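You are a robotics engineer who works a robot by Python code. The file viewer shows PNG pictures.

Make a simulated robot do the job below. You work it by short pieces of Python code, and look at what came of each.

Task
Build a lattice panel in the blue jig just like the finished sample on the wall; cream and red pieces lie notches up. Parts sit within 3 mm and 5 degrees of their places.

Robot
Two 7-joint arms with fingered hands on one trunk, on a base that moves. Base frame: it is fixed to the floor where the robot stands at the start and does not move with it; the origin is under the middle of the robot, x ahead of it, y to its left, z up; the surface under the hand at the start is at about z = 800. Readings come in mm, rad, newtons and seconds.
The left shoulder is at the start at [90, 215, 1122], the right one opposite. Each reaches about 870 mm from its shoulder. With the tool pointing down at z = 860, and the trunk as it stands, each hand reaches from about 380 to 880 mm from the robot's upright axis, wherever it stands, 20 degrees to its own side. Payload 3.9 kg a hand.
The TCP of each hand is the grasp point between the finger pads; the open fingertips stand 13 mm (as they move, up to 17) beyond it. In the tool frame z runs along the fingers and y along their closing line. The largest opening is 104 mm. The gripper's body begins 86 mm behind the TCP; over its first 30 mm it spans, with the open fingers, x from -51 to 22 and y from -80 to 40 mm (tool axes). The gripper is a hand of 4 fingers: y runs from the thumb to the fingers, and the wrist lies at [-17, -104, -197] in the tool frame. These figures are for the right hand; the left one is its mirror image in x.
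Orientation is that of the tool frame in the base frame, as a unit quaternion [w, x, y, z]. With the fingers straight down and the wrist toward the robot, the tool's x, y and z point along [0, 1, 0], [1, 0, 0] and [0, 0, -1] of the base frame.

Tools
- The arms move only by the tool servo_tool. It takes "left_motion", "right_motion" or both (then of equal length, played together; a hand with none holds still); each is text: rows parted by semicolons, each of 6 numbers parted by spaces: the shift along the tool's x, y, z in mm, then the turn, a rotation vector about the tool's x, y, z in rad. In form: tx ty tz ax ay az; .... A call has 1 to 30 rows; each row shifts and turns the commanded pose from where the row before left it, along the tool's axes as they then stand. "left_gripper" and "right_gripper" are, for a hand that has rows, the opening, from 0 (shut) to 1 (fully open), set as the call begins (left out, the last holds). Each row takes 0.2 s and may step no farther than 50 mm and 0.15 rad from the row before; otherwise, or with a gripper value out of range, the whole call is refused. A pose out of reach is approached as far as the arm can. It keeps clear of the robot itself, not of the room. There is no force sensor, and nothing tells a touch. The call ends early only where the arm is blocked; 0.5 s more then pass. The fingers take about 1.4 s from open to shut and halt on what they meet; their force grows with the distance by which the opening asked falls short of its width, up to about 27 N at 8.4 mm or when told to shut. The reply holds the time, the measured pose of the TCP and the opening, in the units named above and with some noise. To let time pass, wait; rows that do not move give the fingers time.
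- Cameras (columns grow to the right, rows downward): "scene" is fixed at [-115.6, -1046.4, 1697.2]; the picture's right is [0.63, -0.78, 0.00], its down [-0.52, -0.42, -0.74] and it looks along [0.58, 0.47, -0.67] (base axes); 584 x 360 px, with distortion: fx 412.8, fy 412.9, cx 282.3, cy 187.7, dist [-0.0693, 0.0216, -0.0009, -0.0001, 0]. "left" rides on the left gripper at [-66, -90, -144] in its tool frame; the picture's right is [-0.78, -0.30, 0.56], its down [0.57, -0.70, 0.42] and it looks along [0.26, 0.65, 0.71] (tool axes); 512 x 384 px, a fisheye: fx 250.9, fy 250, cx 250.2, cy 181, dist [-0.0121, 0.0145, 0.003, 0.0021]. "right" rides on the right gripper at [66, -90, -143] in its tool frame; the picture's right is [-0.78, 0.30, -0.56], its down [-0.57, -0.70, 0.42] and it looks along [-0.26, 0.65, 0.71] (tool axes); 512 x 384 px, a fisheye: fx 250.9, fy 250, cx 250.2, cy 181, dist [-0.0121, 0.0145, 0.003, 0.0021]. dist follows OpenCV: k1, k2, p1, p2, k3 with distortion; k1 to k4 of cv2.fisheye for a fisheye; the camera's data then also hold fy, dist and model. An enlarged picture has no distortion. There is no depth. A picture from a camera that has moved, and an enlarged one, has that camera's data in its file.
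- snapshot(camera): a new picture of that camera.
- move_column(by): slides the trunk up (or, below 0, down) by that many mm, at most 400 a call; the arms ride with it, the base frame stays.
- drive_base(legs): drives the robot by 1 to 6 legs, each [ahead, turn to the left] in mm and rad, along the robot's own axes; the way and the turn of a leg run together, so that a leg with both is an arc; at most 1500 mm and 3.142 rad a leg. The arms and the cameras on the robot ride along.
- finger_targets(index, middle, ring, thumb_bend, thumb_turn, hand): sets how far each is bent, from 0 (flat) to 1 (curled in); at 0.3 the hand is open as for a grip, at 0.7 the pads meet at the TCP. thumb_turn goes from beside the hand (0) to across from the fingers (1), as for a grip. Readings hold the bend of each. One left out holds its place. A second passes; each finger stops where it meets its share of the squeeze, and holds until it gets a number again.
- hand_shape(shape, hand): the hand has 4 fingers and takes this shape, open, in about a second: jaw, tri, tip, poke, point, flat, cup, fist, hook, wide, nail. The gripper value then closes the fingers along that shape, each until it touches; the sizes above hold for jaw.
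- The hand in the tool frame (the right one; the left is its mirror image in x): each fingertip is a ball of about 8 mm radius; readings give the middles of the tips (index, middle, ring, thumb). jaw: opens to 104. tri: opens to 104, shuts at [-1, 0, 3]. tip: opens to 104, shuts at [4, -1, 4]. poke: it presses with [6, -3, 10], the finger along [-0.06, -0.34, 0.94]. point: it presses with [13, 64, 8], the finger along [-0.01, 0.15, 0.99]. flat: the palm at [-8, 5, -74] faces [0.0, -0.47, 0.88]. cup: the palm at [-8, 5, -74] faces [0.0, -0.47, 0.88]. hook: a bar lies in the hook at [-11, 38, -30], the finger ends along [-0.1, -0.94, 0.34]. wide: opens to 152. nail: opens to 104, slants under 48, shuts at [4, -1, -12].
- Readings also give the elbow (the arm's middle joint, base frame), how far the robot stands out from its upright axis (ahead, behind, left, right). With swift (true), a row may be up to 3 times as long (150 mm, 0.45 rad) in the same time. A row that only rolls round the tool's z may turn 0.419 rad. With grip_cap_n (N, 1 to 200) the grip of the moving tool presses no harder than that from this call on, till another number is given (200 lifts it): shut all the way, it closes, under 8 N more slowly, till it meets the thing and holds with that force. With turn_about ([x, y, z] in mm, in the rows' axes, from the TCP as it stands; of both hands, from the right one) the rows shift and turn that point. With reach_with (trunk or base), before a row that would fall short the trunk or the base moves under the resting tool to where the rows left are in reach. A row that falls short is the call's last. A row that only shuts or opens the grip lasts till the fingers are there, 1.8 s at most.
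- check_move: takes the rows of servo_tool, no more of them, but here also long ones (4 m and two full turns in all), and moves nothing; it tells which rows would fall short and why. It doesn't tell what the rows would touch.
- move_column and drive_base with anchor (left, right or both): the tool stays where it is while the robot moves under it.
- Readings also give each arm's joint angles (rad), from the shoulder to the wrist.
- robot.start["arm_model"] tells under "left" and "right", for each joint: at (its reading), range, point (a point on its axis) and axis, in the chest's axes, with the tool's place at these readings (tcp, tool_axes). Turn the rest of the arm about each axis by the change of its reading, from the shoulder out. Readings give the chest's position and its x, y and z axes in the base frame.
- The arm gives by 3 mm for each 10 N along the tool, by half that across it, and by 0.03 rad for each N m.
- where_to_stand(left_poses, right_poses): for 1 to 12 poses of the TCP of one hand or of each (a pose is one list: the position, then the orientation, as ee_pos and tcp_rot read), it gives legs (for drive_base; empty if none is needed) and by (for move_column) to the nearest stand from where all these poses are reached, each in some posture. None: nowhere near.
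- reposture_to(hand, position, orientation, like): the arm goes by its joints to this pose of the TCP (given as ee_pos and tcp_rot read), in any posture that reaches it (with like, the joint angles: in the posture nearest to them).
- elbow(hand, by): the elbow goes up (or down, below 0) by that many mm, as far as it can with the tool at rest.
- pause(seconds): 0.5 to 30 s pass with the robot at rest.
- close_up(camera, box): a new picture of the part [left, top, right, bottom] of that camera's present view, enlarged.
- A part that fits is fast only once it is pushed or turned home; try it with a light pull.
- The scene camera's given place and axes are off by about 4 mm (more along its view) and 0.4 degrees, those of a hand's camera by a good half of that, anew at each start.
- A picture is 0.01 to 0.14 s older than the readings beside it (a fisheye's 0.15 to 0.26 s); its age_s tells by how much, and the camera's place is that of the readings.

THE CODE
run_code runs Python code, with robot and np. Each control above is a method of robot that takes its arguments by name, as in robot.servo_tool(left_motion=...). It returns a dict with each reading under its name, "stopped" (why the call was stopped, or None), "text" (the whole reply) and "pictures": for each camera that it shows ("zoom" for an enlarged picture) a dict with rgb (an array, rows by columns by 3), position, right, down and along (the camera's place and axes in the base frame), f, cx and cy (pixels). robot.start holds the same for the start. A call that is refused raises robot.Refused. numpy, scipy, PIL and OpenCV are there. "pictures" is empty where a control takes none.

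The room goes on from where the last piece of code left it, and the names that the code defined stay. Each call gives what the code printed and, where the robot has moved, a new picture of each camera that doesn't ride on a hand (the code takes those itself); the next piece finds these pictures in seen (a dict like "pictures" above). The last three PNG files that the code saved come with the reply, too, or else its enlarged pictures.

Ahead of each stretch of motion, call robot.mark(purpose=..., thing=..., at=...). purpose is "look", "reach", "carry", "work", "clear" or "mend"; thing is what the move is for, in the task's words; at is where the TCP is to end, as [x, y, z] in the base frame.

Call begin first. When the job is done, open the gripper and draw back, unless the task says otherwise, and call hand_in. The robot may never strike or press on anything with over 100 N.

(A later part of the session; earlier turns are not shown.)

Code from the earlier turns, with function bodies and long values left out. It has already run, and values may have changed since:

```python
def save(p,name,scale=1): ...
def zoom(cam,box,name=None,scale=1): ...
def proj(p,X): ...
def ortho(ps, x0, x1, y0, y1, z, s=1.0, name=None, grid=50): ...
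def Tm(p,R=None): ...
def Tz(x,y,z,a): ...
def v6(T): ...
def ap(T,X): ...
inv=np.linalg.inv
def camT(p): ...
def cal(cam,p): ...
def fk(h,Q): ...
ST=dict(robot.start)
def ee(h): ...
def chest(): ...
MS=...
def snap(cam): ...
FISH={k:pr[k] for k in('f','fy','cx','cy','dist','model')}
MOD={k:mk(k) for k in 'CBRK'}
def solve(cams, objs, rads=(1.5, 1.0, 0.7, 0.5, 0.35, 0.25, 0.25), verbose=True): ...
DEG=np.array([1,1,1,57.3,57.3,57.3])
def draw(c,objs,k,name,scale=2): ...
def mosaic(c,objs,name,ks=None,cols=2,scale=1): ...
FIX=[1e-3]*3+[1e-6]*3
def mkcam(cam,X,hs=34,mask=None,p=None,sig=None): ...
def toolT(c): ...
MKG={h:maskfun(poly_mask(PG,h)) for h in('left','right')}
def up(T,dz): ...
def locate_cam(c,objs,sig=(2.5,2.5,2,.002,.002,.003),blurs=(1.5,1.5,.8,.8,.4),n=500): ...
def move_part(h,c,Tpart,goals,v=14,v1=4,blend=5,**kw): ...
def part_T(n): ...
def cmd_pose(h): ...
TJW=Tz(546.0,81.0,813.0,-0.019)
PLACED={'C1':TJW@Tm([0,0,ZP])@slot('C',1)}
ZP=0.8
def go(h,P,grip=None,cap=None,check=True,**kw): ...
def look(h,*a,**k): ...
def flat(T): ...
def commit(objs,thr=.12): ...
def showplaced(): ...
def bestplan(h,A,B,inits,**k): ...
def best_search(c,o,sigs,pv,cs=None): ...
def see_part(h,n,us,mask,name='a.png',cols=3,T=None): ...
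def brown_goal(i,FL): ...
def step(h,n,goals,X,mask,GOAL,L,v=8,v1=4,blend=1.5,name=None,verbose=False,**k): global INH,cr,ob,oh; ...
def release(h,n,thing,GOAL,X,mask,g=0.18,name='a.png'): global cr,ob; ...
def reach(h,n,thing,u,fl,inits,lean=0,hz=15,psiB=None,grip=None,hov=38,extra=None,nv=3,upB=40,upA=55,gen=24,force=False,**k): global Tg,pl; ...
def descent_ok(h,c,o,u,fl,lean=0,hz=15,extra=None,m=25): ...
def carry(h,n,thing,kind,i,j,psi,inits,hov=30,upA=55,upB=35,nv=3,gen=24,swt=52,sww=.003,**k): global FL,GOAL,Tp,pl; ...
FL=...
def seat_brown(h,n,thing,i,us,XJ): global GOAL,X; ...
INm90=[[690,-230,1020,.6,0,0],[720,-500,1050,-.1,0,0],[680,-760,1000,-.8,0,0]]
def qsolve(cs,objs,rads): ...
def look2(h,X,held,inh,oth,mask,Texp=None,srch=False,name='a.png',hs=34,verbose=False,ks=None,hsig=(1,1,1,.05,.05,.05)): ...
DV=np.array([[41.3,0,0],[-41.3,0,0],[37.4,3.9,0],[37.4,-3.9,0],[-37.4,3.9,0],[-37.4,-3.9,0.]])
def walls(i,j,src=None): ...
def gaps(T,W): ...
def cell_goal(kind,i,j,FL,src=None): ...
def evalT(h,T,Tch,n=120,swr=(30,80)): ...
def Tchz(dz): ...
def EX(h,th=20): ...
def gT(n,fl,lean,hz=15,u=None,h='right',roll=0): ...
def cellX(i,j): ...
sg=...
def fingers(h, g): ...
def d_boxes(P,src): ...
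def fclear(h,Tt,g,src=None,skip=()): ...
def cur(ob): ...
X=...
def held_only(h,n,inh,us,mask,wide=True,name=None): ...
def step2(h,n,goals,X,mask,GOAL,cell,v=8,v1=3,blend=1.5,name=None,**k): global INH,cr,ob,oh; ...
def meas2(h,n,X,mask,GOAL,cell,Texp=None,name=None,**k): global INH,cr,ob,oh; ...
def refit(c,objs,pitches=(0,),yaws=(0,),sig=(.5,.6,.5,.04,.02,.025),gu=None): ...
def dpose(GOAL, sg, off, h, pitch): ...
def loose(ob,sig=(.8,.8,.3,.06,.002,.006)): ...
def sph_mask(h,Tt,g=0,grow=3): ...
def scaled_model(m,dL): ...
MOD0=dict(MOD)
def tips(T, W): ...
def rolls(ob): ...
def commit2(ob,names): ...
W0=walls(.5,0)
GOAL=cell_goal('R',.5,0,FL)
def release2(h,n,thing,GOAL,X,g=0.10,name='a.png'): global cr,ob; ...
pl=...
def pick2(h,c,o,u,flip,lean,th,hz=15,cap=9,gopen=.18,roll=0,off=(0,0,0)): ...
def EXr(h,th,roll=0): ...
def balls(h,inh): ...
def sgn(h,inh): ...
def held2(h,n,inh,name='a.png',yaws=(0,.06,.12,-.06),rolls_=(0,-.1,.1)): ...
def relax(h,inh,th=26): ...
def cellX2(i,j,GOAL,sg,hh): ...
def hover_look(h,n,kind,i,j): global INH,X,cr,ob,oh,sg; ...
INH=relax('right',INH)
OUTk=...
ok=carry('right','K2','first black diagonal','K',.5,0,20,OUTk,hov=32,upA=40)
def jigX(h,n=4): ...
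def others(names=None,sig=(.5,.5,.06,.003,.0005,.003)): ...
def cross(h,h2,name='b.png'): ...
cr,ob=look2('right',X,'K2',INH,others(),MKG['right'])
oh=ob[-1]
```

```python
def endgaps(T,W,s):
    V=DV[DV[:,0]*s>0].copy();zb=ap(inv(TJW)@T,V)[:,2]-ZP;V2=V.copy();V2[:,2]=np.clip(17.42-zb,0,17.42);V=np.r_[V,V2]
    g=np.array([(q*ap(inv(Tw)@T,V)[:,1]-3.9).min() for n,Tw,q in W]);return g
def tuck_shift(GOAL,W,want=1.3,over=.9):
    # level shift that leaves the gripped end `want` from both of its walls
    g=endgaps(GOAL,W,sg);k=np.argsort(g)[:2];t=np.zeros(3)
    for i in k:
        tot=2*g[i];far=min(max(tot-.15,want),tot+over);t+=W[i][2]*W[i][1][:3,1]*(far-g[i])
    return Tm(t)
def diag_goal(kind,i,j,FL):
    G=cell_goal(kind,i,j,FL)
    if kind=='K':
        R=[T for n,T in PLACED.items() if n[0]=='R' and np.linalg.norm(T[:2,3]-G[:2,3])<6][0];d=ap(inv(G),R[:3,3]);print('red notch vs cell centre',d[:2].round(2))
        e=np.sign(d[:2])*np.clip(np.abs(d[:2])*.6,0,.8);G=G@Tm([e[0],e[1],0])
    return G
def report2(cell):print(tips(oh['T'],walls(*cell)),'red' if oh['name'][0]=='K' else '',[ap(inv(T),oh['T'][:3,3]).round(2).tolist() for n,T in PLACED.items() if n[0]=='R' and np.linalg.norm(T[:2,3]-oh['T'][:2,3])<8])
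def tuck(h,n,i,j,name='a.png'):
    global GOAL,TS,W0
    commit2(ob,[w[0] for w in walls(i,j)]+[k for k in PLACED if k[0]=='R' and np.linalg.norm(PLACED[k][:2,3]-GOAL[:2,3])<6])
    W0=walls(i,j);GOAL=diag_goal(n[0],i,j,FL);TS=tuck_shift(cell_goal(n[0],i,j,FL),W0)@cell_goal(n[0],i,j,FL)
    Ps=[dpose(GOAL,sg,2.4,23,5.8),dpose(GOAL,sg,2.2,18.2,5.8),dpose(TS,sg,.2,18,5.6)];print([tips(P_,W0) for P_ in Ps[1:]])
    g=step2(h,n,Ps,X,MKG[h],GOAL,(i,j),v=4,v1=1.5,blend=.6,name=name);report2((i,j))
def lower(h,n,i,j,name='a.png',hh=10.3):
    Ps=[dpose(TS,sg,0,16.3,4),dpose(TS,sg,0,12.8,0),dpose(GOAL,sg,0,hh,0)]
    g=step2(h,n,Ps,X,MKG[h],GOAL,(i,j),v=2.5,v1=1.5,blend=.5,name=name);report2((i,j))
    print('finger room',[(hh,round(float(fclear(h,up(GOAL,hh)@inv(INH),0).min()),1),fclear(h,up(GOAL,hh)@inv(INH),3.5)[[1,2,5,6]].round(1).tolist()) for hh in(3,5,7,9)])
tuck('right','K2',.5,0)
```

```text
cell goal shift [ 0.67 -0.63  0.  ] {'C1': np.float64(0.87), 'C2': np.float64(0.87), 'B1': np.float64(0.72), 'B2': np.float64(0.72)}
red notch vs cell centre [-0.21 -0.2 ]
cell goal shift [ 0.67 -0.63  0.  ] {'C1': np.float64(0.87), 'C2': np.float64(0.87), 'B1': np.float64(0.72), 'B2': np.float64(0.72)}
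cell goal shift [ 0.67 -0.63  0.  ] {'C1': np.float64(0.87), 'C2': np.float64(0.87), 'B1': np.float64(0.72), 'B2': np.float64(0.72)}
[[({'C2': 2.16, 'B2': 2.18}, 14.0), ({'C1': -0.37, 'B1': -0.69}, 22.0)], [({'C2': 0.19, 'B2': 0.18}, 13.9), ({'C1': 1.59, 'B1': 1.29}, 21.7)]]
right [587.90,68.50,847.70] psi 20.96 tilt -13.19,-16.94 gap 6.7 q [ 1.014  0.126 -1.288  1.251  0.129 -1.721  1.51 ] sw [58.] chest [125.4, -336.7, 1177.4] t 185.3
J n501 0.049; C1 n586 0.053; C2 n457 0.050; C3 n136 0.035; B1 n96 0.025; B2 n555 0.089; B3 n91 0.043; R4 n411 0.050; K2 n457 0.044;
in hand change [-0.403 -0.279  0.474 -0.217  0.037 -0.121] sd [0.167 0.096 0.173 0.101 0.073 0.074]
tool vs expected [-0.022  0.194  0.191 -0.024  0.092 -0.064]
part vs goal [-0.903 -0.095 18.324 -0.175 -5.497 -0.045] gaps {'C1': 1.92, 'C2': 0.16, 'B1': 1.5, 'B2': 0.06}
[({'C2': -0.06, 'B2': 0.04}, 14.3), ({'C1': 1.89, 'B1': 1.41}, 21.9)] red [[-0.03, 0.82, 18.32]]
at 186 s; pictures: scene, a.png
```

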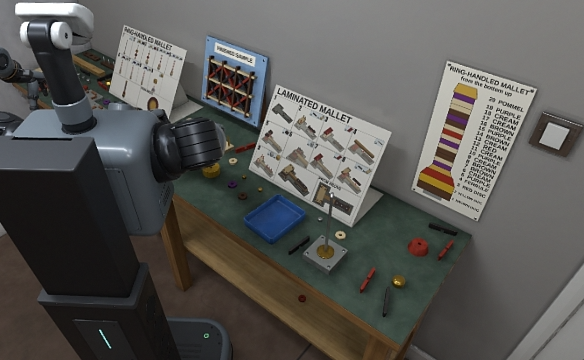

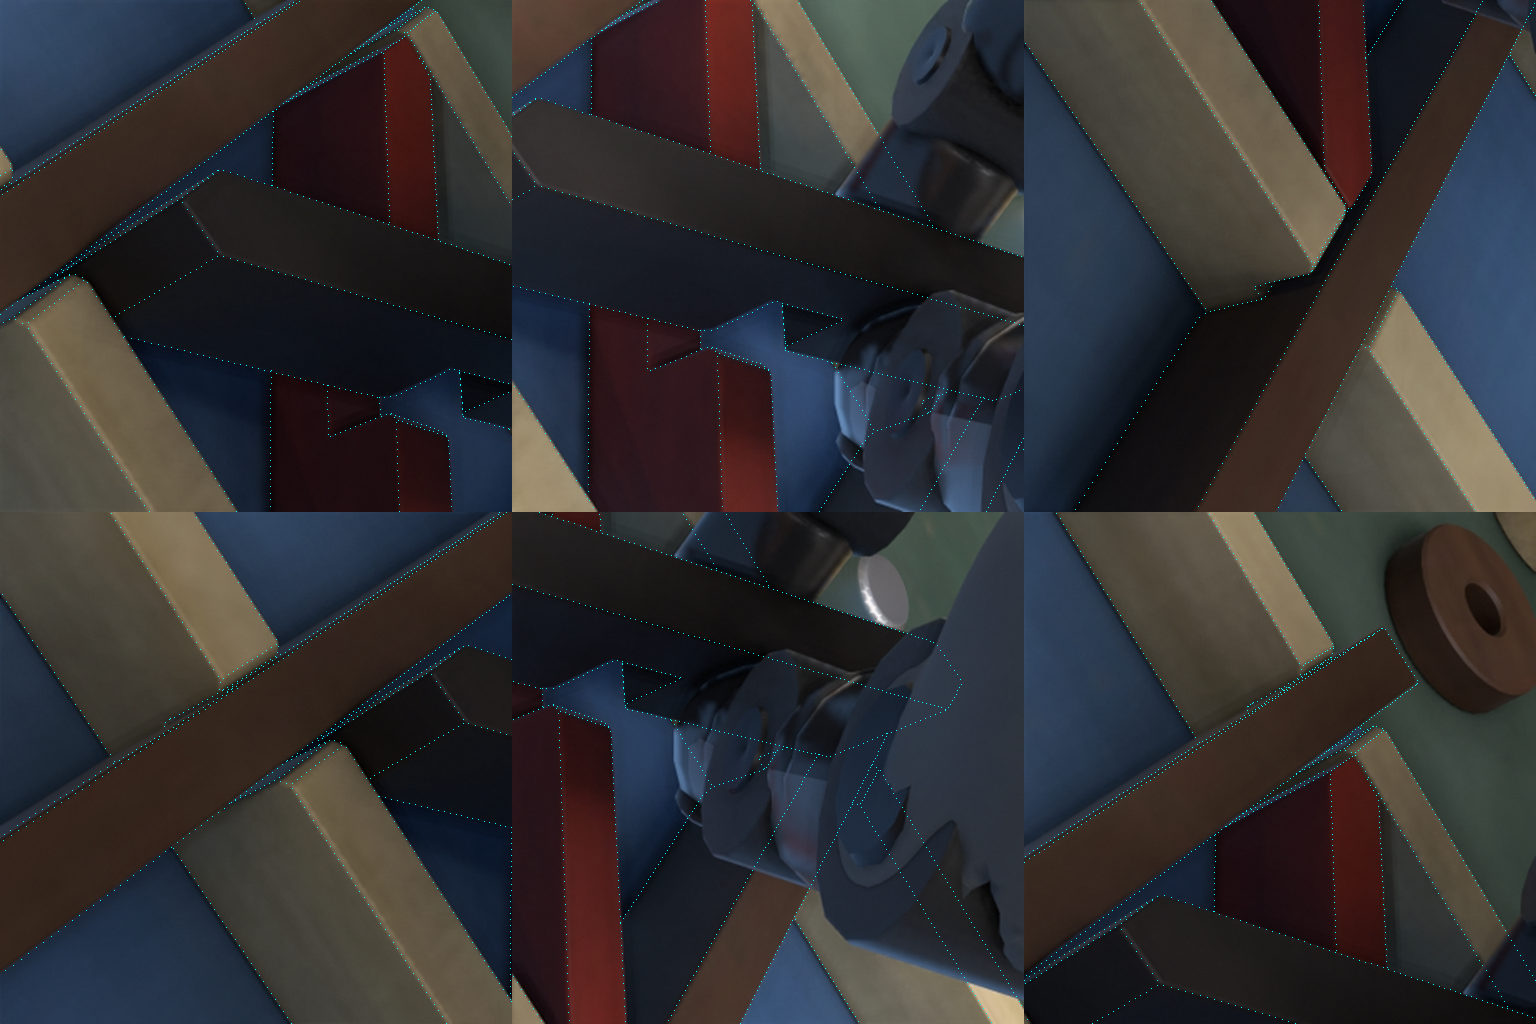

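```python
lower('right','K2',.5,0)
```

```text
right [588.90,67.40,837.90] psi 19.84 tilt -11.23,-11.79 gap 4.9 q [ 0.984  0.178 -1.271  1.314  0.152 -1.669  1.555] sw [57.] chest [123.7, -337.0, 1176.8] t 186.8
J n492 0.045; C1 n566 0.051; C2 n450 0.048; C3 n157 0.053; B1 n70 0.031; B2 n301 0.051; B3 n101 0.058; R4 n427 0.054; K2 n340 0.056;
in hand change [-0.641  0.036 -0.534  3.088  0.413 -1.726] sd [0.191 0.1   0.205 0.121 0.099 0.085]
tool vs expected [-0.125 -0.352  0.018  0.128 -0.123 -0.046]
[360. 337. 354. 323. 351.] n 216 0.031 vs prior [-0.78   0.128 -0.596  3.149  0.356 -1.418] tips [[6.7, 6.3, 3.9], [0.4, -11.4, 3.1]]
J n491 0.045; C1 n566 0.052; C2 n453 0.049; C3 n157 0.055; B1 n69 0.025; B2 n302 0.050; B3 n101 0.059; R4 n429 0.052; K2 n342 0.033;
in hand change [ 0.037 -0.067  0.208  0.148 -0.251 -0.166] sd [0.169 0.091 0.184 0.105 0.09  0.076]
part vs goal [-0.762 -0.357  9.819  3.121  0.043 -1.598] gaps {'C1': 2.39, 'C2': 0.78, 'B1': -0.04, 'B2': 0.43}
[({'C2': 0.3, 'B2': -0.38}, 9.7), ({'C1': 2.53, 'B1': -0.09}, 9.5)] red [[-0.29, 0.67, 9.82]]
finger room [(3, -3.1, [-1.1, 0.6, -0.5, -4.4]), (5, -1.8, [0.1, 2.6, -0.5, -3.1]), (7, -0.3, [1.5, 4.5, -0.5, -1.5]), (9, 0.9, [3.2, 6.5, -0.5, 0.3])]
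at 187 s; pictures: scene, a.png
```

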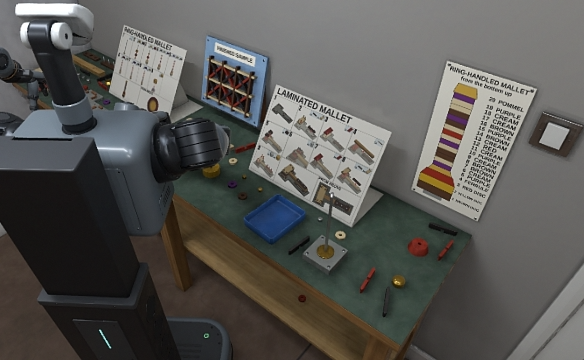

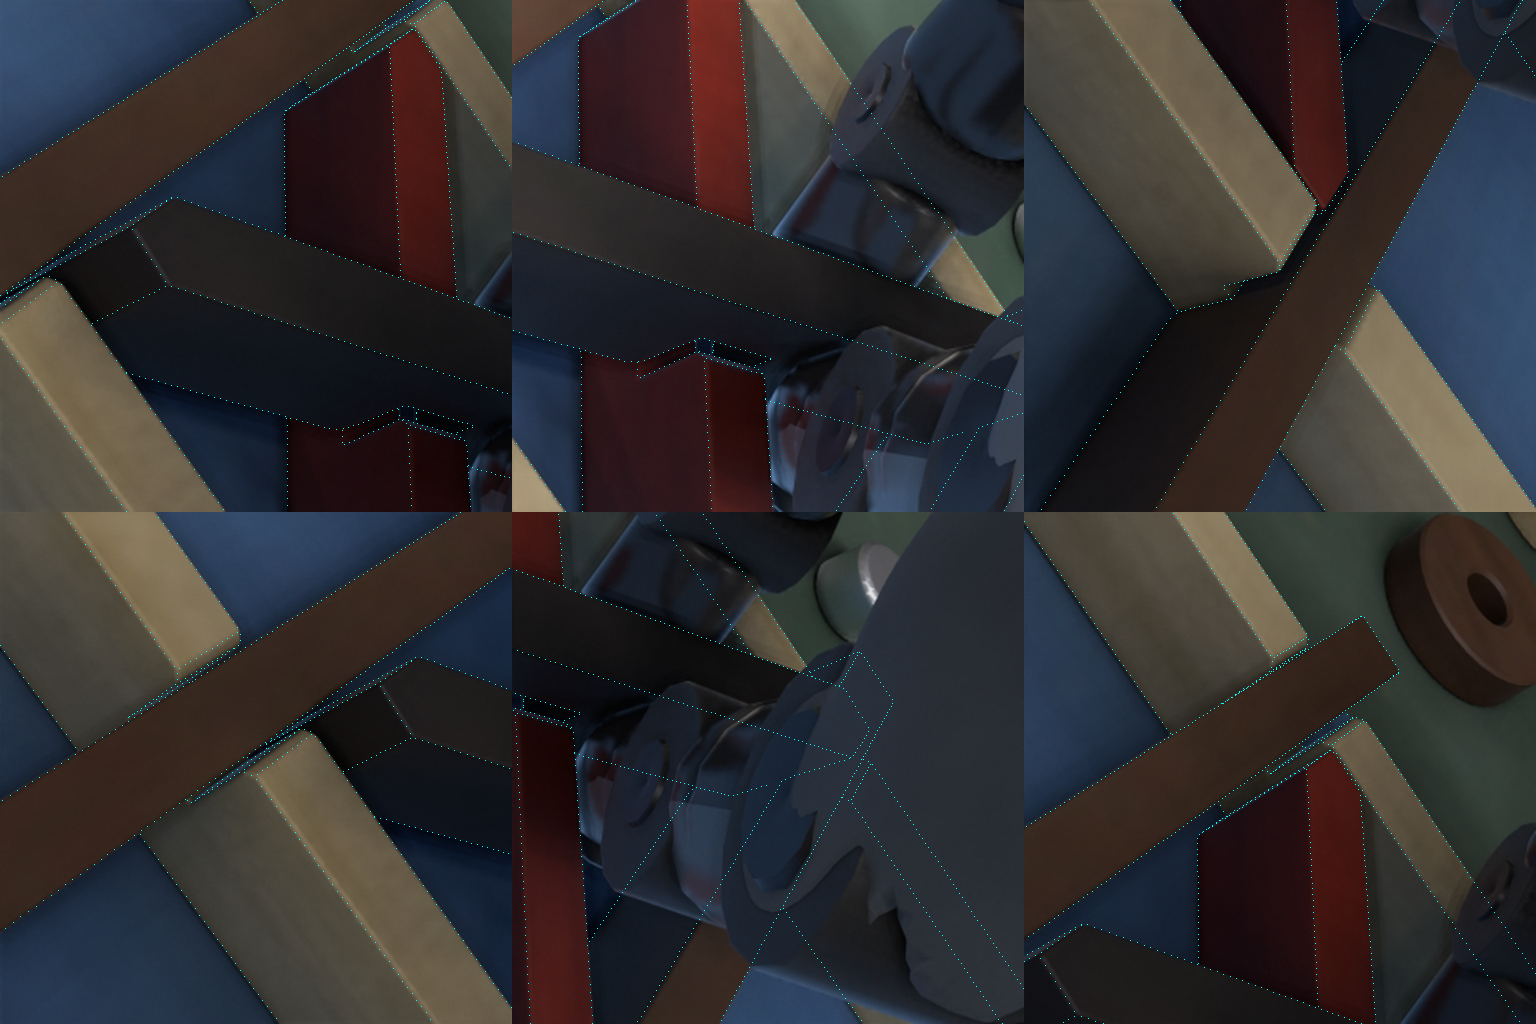

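```python
INH,Texp=move_part('right',cr,oh['T'],[dpose(GOAL,sg,0,9.2,0),dpose(GOAL,sg,0,7.4,0)],v=2,v1=1.5,blend=.4)
release2('right','K2','first black diagonal',GOAL,X,g=0.12)
```

```text
right [591.00,68.00,834.80] psi 21.44 tilt -8.58,-12.79 gap 4.9 q [ 0.993  0.176 -1.253  1.299  0.192 -1.649  1.504] sw [57.] chest [123.8, -337.1, 1176.8] t 188.1
[[8.0, 11.0, 3.6], [-0.1, -14.2, 3.5]]
J n509 0.048; C1 n568 0.057; C2 n451 0.047; C3 n124 0.046; B1 n78 0.027; B2 n303 0.053; B3 n106 0.052; R4 n471 0.054; K2 n208 0.016;
K2 vs goal [-0.284  0.23  -0.634 -0.663  0.661 -0.399] {'C1': -0.4, 'C2': 0.3, 'C3': -0.2, 'B1': 0.3, 'B2': -0.0, 'B3': -0.1, 'R4': -0.3, 'K2': -0.7}
at 189 s; pictures: scene, a.png
```

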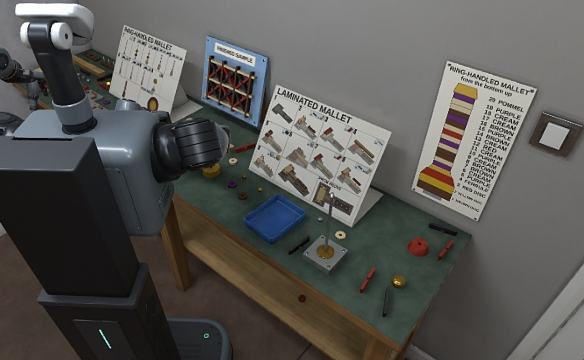

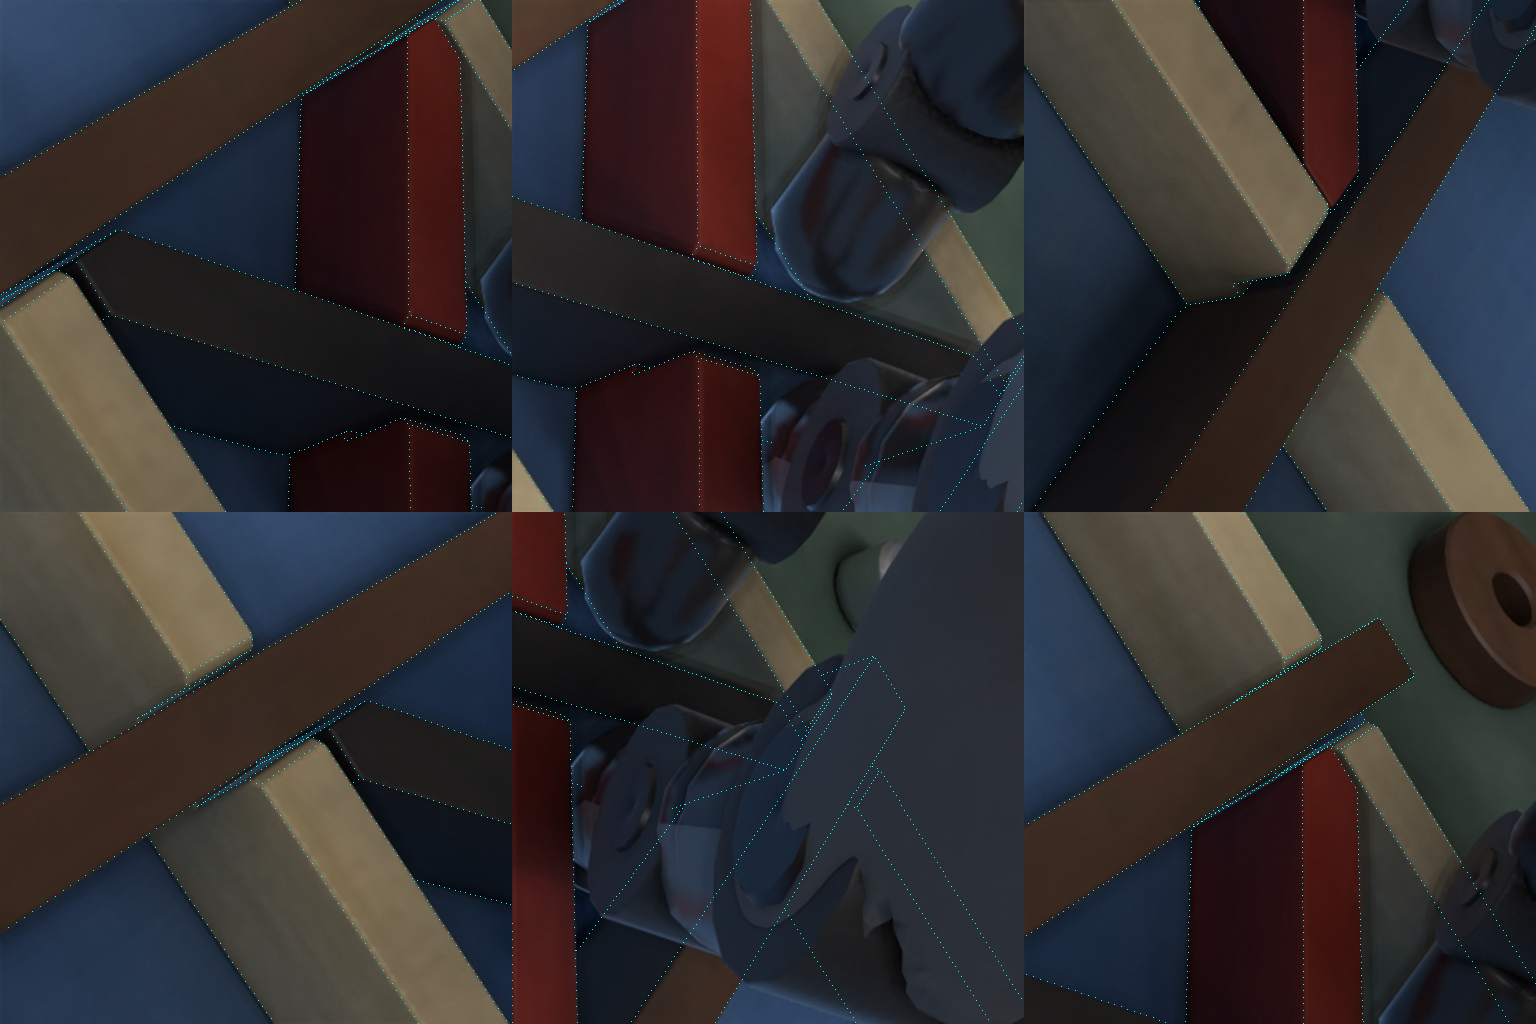

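```python
def commit3(ob):
    for o_ in ob[1:]:
        if o_['name'] in PLACED and o_['n']>150 and o_['med']<.075:PLACED[o_['name']]=flat(o_['T'])
    showplaced()
commit3(ob)
INm=[[[680,-203,1030,.9,.03,.2],[715,-484,1045,0,.16,.2],[691,-730,1035,-1.1,.22,-.09]],INm90,[[640,-150,960,.3,.1,0],[700,-480,1040,-.3,.1,0],[690,-760,1000,-1.1,0,-.1]]]
ok=reach('right','R5','second red diagonal',-10.5,1,INm,lean=12,hz=15,extra=EX('right',12),upA=35,upB=30,swt=66,sww=.002)
if ok:
    c,o=see_part('right','R5',(30,5,-20),MKG['right']);save(c['p'],'b.png',2)
```

```text
C1 [68.14 -0.6 ] 90.07; C2 [-0.45 -0.17] -89.96; C3 [-67.8   -0.56] -90.06; B1 [ -0.33 -35.1 ] 0.07; B2 [-0.27 33.93] -0.08; B3 [   0.09 -102.12] 179.83; R4 [33.23 -0.32] 44.25; K2 [33.81 -0.55] -45.4; 
[732.89,-946.81,815.99] psi -106.09 tilt 2.47,11.74 (44, 'wall')
[np.float64(21.2), np.float64(21.3), np.float64(21.5)]
cost 21.2 rows 33 arm 39 hand 39 clut 15 self 168 lim 0.23(j1) err 0.030 sw 74 zmax 1033 tilt 16 [-0.623  1.03   0.498  1.265  0.58  -1.329  2.013] [[674.08, -202.49, 1011.84, 1.25, 0.0, 0.3], [700.31, -436.39, 1035.88, 0.24, 0.32, 0.27], [690.55, -699.14, 1033.51, -1.01, 0.25, -0.1]]
right [733.60,-947.30,854.40] psi -105.84 tilt 2.20,11.63 gap 13.1 q [-0.632  1.007  0.62   1.326  0.545 -1.421  1.939] sw [69.] chest [124.8, -337.8, 1178.0] t 195.7
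predicted q [-0.68   1.051  0.589  1.335  0.61  -1.4    1.987] sw [74.]
scores [497. 498. 501.]
R5 d [ 0.13 -0.56 -0.41  0.07  0.03  0.02] sd [1.   0.99 0.9  0.05 0.05 0.08]  | n405 med 0.058
cam right [ 0.04 -0.02 -0.1   0.1  -0.    0.05]
R5 [ 748.053 -952.76   798.085    0.001    0.      -0.076] moved [ 0.642 -3.992 -3.758  0.074  0.028 -0.039]
at 196 s; pictures: scene, a.png, b.png
```

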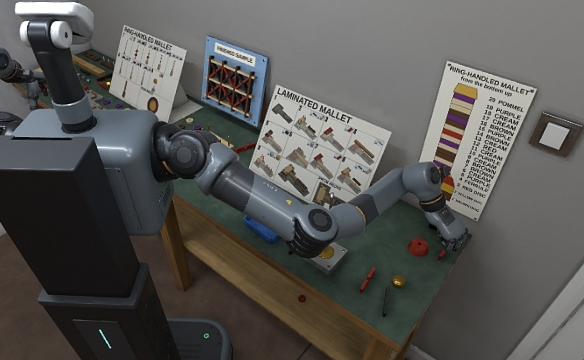

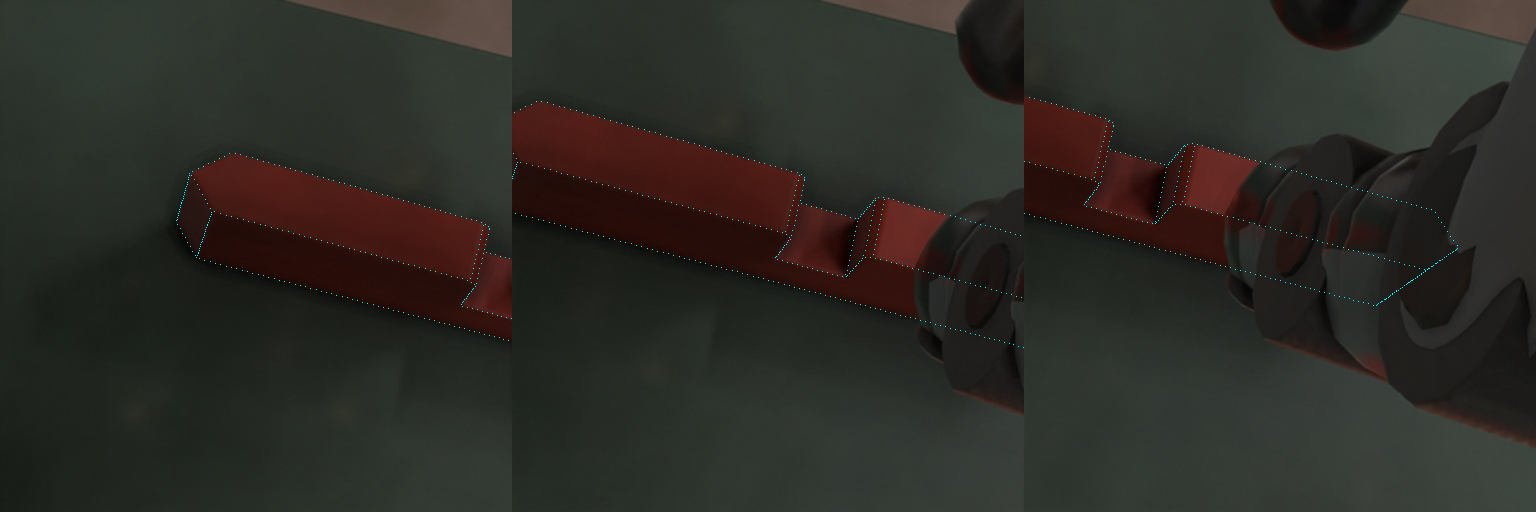

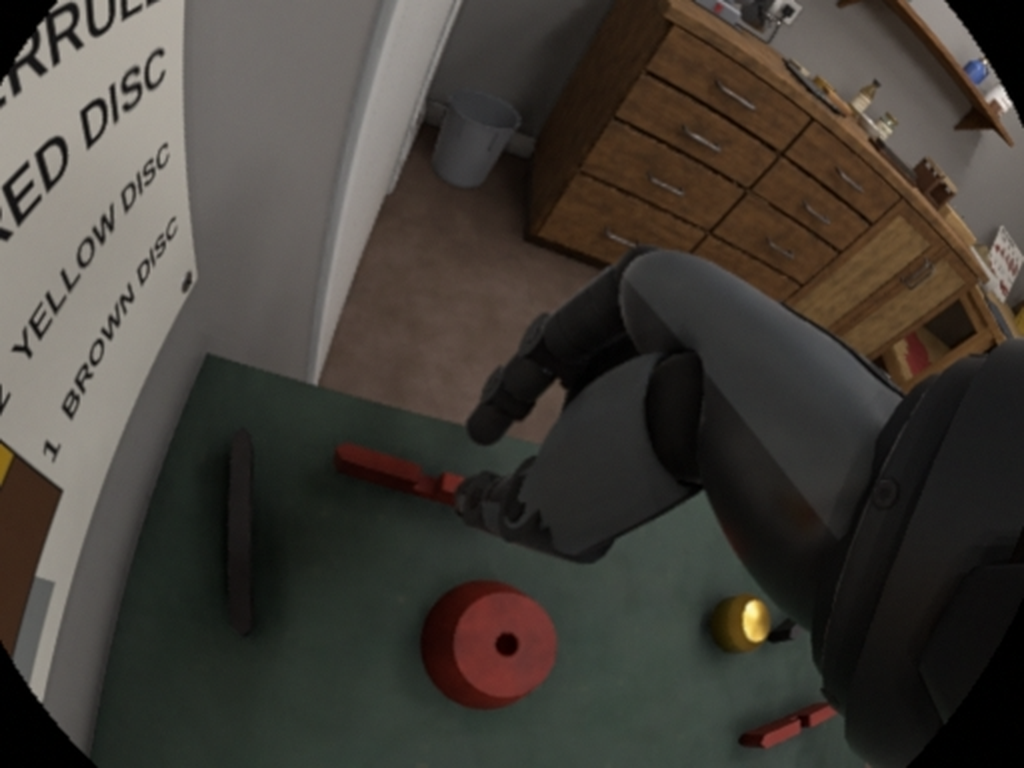

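```python
c5,o5=c,o
c4=mkcam('right',ap(part_T('K4'),[[u,0,9] for u in(-28,0,28)]),mask=MKG['right']);o4=dict(name='K4',m=MOD['K'],T=part_T('K4'),sig=[4,4,3,.001,.001,.02])
best_search(c4,o4,([1.2,1.2,.7,.001,.001,.006],[2,2,.7,.001,.001,.01],[3.5,3.5,1,.001,.001,.015]),(0,0,9));solve([c4],[o4],rads=(.6,.45,.35,.25,.25));print(v6(o4['T']));mosaic(c4,[o4],'b.png',cols=3)
for zz in(801.8,800.5,799.3):
    d=o5['T'][:3,3]-c5['T'][:3,3];T=o5['T'].copy();T[:3,3]+=d*(zz-T[2,3])/d[2];o=dict(name='R5',m=MOD['R'],T=T,sig=[4,4,.05,.001,.001,.02]);c=dict(c5,sig=FIX,T0=c5['T']);qsolve([c],[o],(.6,.45,.35,.25,.25));print(zz,v6(o['T']),o['n'],o['med'])
    if zz==801.8:mosaic(c,[o],'a.png',cols=3);draw(c,[o],0,'c.png',2)
```

```text
scores [367. 365. 367.]
K4 d [ 0.52  0.06  0.8   0.01  0.   -0.16] sd [0.99 0.99 0.96 0.05 0.06 0.07]  | n256 med 0.070
cam right [-0.04  0.02  0.08 -0.01 -0.01  0.01]
[ 819.512 -912.251  801.174   -0.      -0.       1.793]
801.8 [ 748.798 -951.418  801.79     0.001    0.      -0.077] 396 0.06
800.5 [ 748.476 -951.897  800.442    0.001    0.001   -0.077] 403 0.064
799.3 [ 748.25  -952.322  799.26     0.001    0.001   -0.077] 404 0.047
at 196 s; pictures: b.png, a.png, c.png
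```

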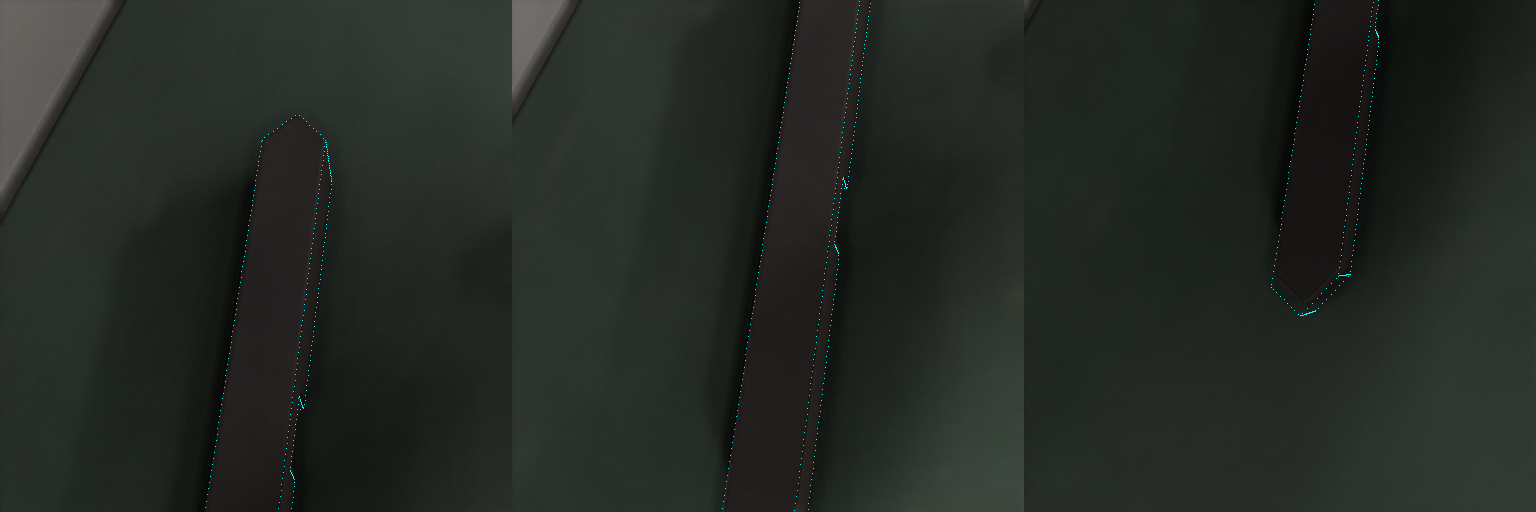

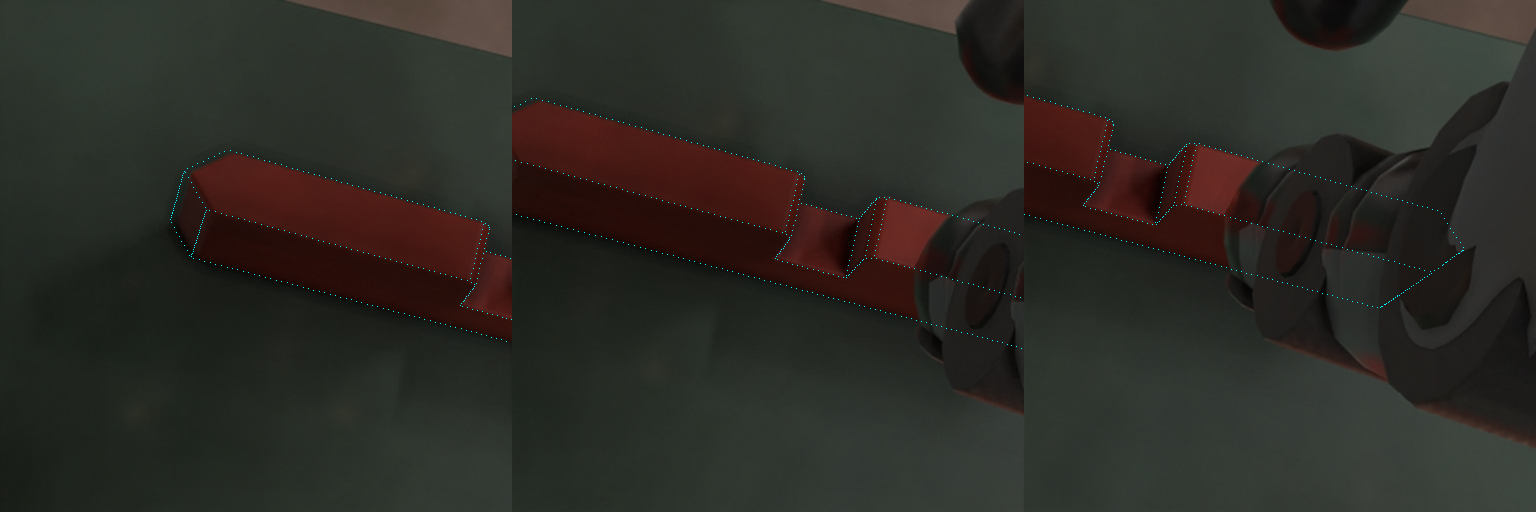

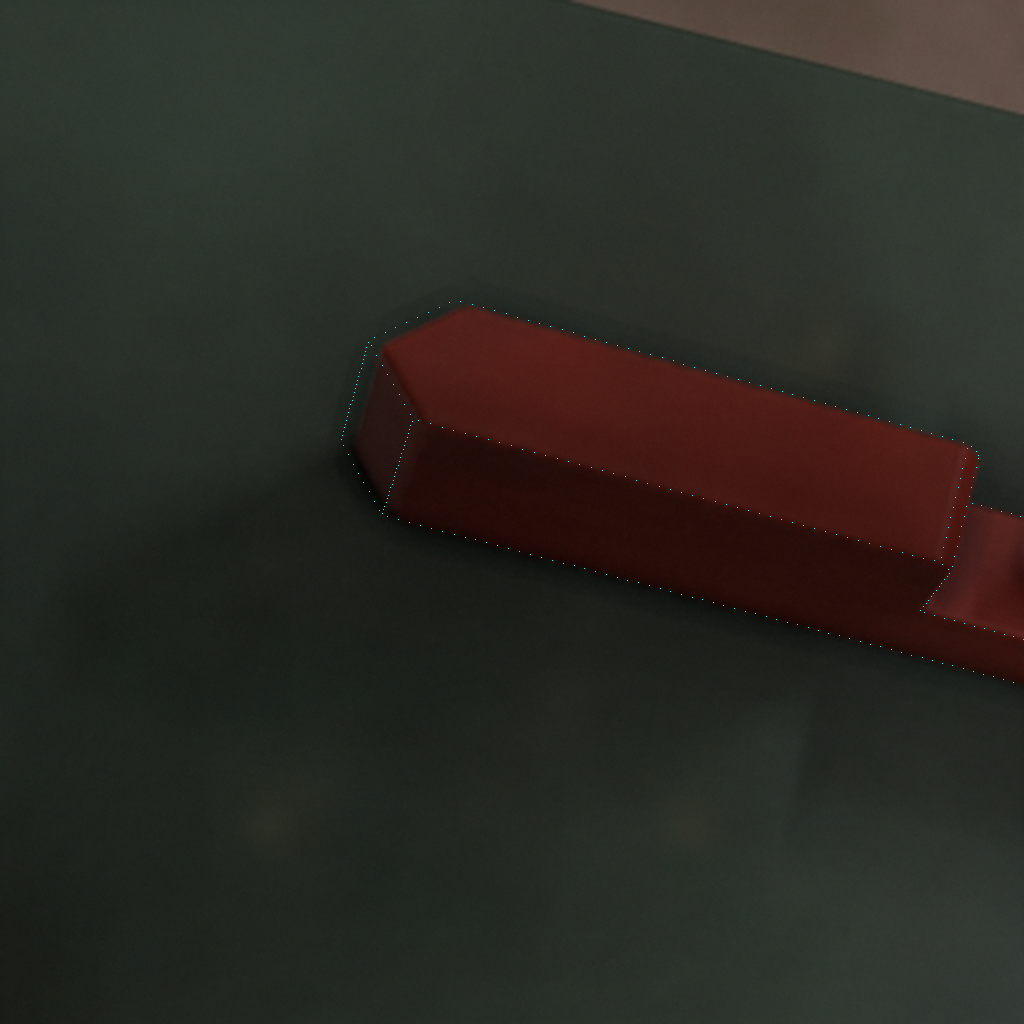

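```python
for nm,cc,oo in(('K4',c4,o4),('R5',c5,o5)):
  for dl,m in((0,MOD0[nm[0]]),(.8,MOD[nm[0]])):
    R=[]
    for zz in(796,797.5,799,800.5,802):
      for du in(-.6,0,.6):
        d=oo['T'][:3,3]-cc['T'][:3,3];T=oo['T']@Tm([du,0,0]);T[:3,3]+=d*(zz-T[2,3])/d[2];o=dict(name=nm,m=m,T=T,sig=[4,4,4,.001,.001,.02]);c=dict(cc,sig=FIX,T0=cc['T']);qsolve([c],[o],(.6,.45,.35,.25,.25));R.append((o['n']/(1+(o['med']/.05)**2),o['n'],o['med'],v6(o['T'])))
    R.sort(key=lambda r:-r[0]);print(nm,dl,[(r[1],r[2],r[3][:3].round(1).tolist()) for r in R[:3]])
print(v6(ee('right')),v6(toolT(c5)),v6(cmd_pose('right')));q=np.array(ST['right_joint angles']);p_,R_,_,_=fk('right',q);print(ap(chest(),p_[0]))
print(np.array(MS['right'][-3:]))
zs=zoom('scene',[425,215,465,265],'a.png',2)
```

```text
K4 0 [(256, 0.046, [820.0, -913.0, 798.8]), (257, 0.047, [819.9, -913.1, 799.9]), (256, 0.047, [820.0, -913.3, 799.4])]
K4 0.8 [(256, 0.034, [819.7, -912.2, 799.9]), (257, 0.067, [819.5, -912.3, 801.2]), (257, 0.067, [819.5, -912.3, 801.2])]
R5 0 [(401, 0.041, [748.4, -952.2, 799.6]), (402, 0.043, [748.4, -952.2, 799.6]), (402, 0.043, [748.4, -952.2, 799.6])]
R5 0.8 [(407, 0.048, [748.1, -952.7, 798.2]), (405, 0.048, [748.1, -952.7, 798.3]), (407, 0.049, [748.0, -952.7, 798.1])]
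[ 733.9   -947.1    854.7     -3.084    0.432   -0.326] [ 732.778 -948.829  852.435   -3.085    0.434   -0.326] [ 732.182 -946.99   853.347   -3.079    0.442   -0.327]
[ 732.098 -948.927  853.713]
[[  67.431  -90.061 -143.721   -0.63     0.819    2.441]
 [  67.075  -90.627 -145.413   -0.63     0.821    2.443]
 [  66.055  -88.745 -141.302   -0.631    0.819    2.441]]
at 196 s; pictures: scene, a.png
```

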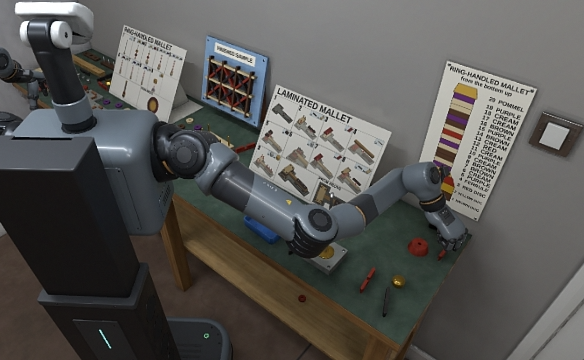

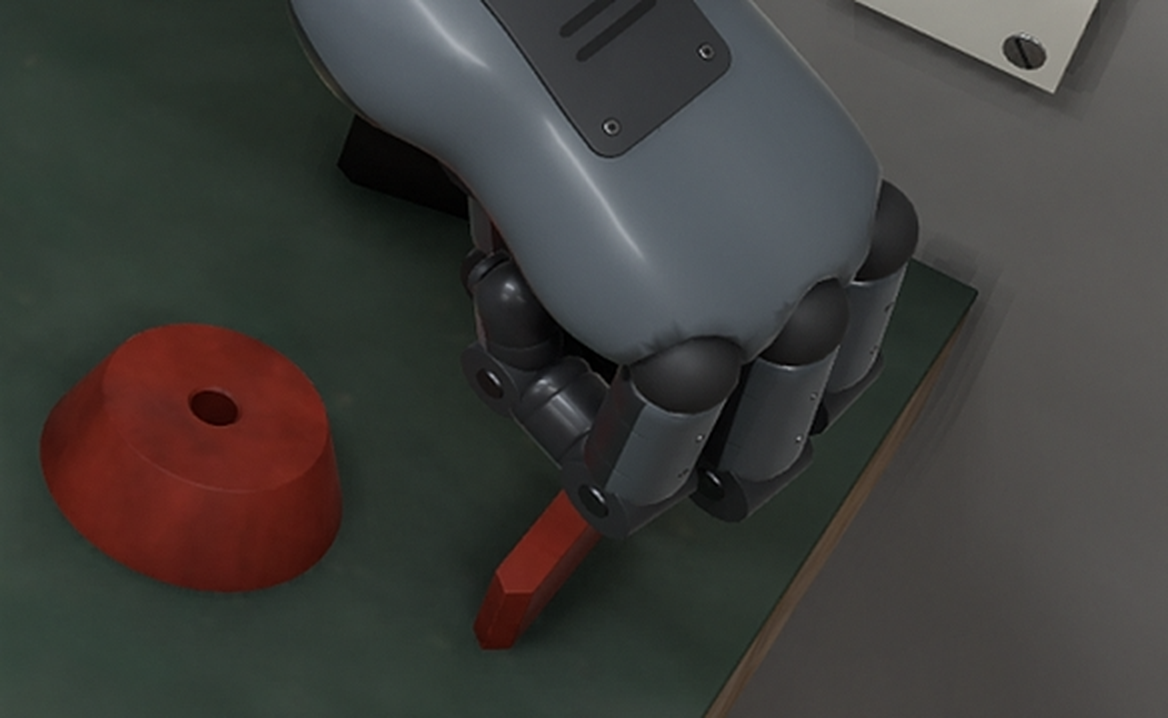

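```python
zW=[zoom('right',b) for b in([0,110,150,260],[0,230,150,380])];zWc=[cal('right',k) for k in zW]
ortho(zWc,780,900,-1000,-820,799.5,s=6,name='b.png',grid=10);TW5=toolT(c5).copy();save(zW[0],'c.png',2)
d=o5['T'][:3,3]-c5['T'][:3,3];o=dict(o5);o['T']=o5['T'].copy();o['T'][:3,3]+=d*(798.9-o['T'][2,3])/d[2];o['ok']=True;c=c5
if descent_ok('right',c,o,-10.5,1,12,15,EX('right',12)):
    inh0=pick2('right',c,o,-10.5,1,12,12,hz=15)
    INH=held2('right','R5',inh0,yaws=(.1,.2,.28,.35))
```

```text
right rows 3 ik True arm clear 37 rod hand (43, 'wall') lim 0.54 q [-0.571  0.987  0.531  1.236  0.518 -1.339  1.964] swivel [69.]
right [734.10,-948.10,814.30] psi -106.26 tilt 2.65,12.03 gap 20.2 q [-0.565  0.977  0.539  1.241  0.506 -1.344  1.965] sw [68.] chest [124.8, -337.8, 1178.0] t 197.4
[[7.3, 8.1, 2.5], [-1.8, -8.8, 1.5]]
[203. 381. 203. 431. 432. 403. 399. 432. 400. 401. 432. 396.] n 282 0.04 change [-2.516  1.664  1.24  -1.022  1.366 17.223] balls [[-9.6, -8.1, 11.2], [-9.4, 11.1, 11.4]] normal [-0.485 -0.873 -0.048]
at 199 s; pictures: scene, b.png, c.png, a.png
```

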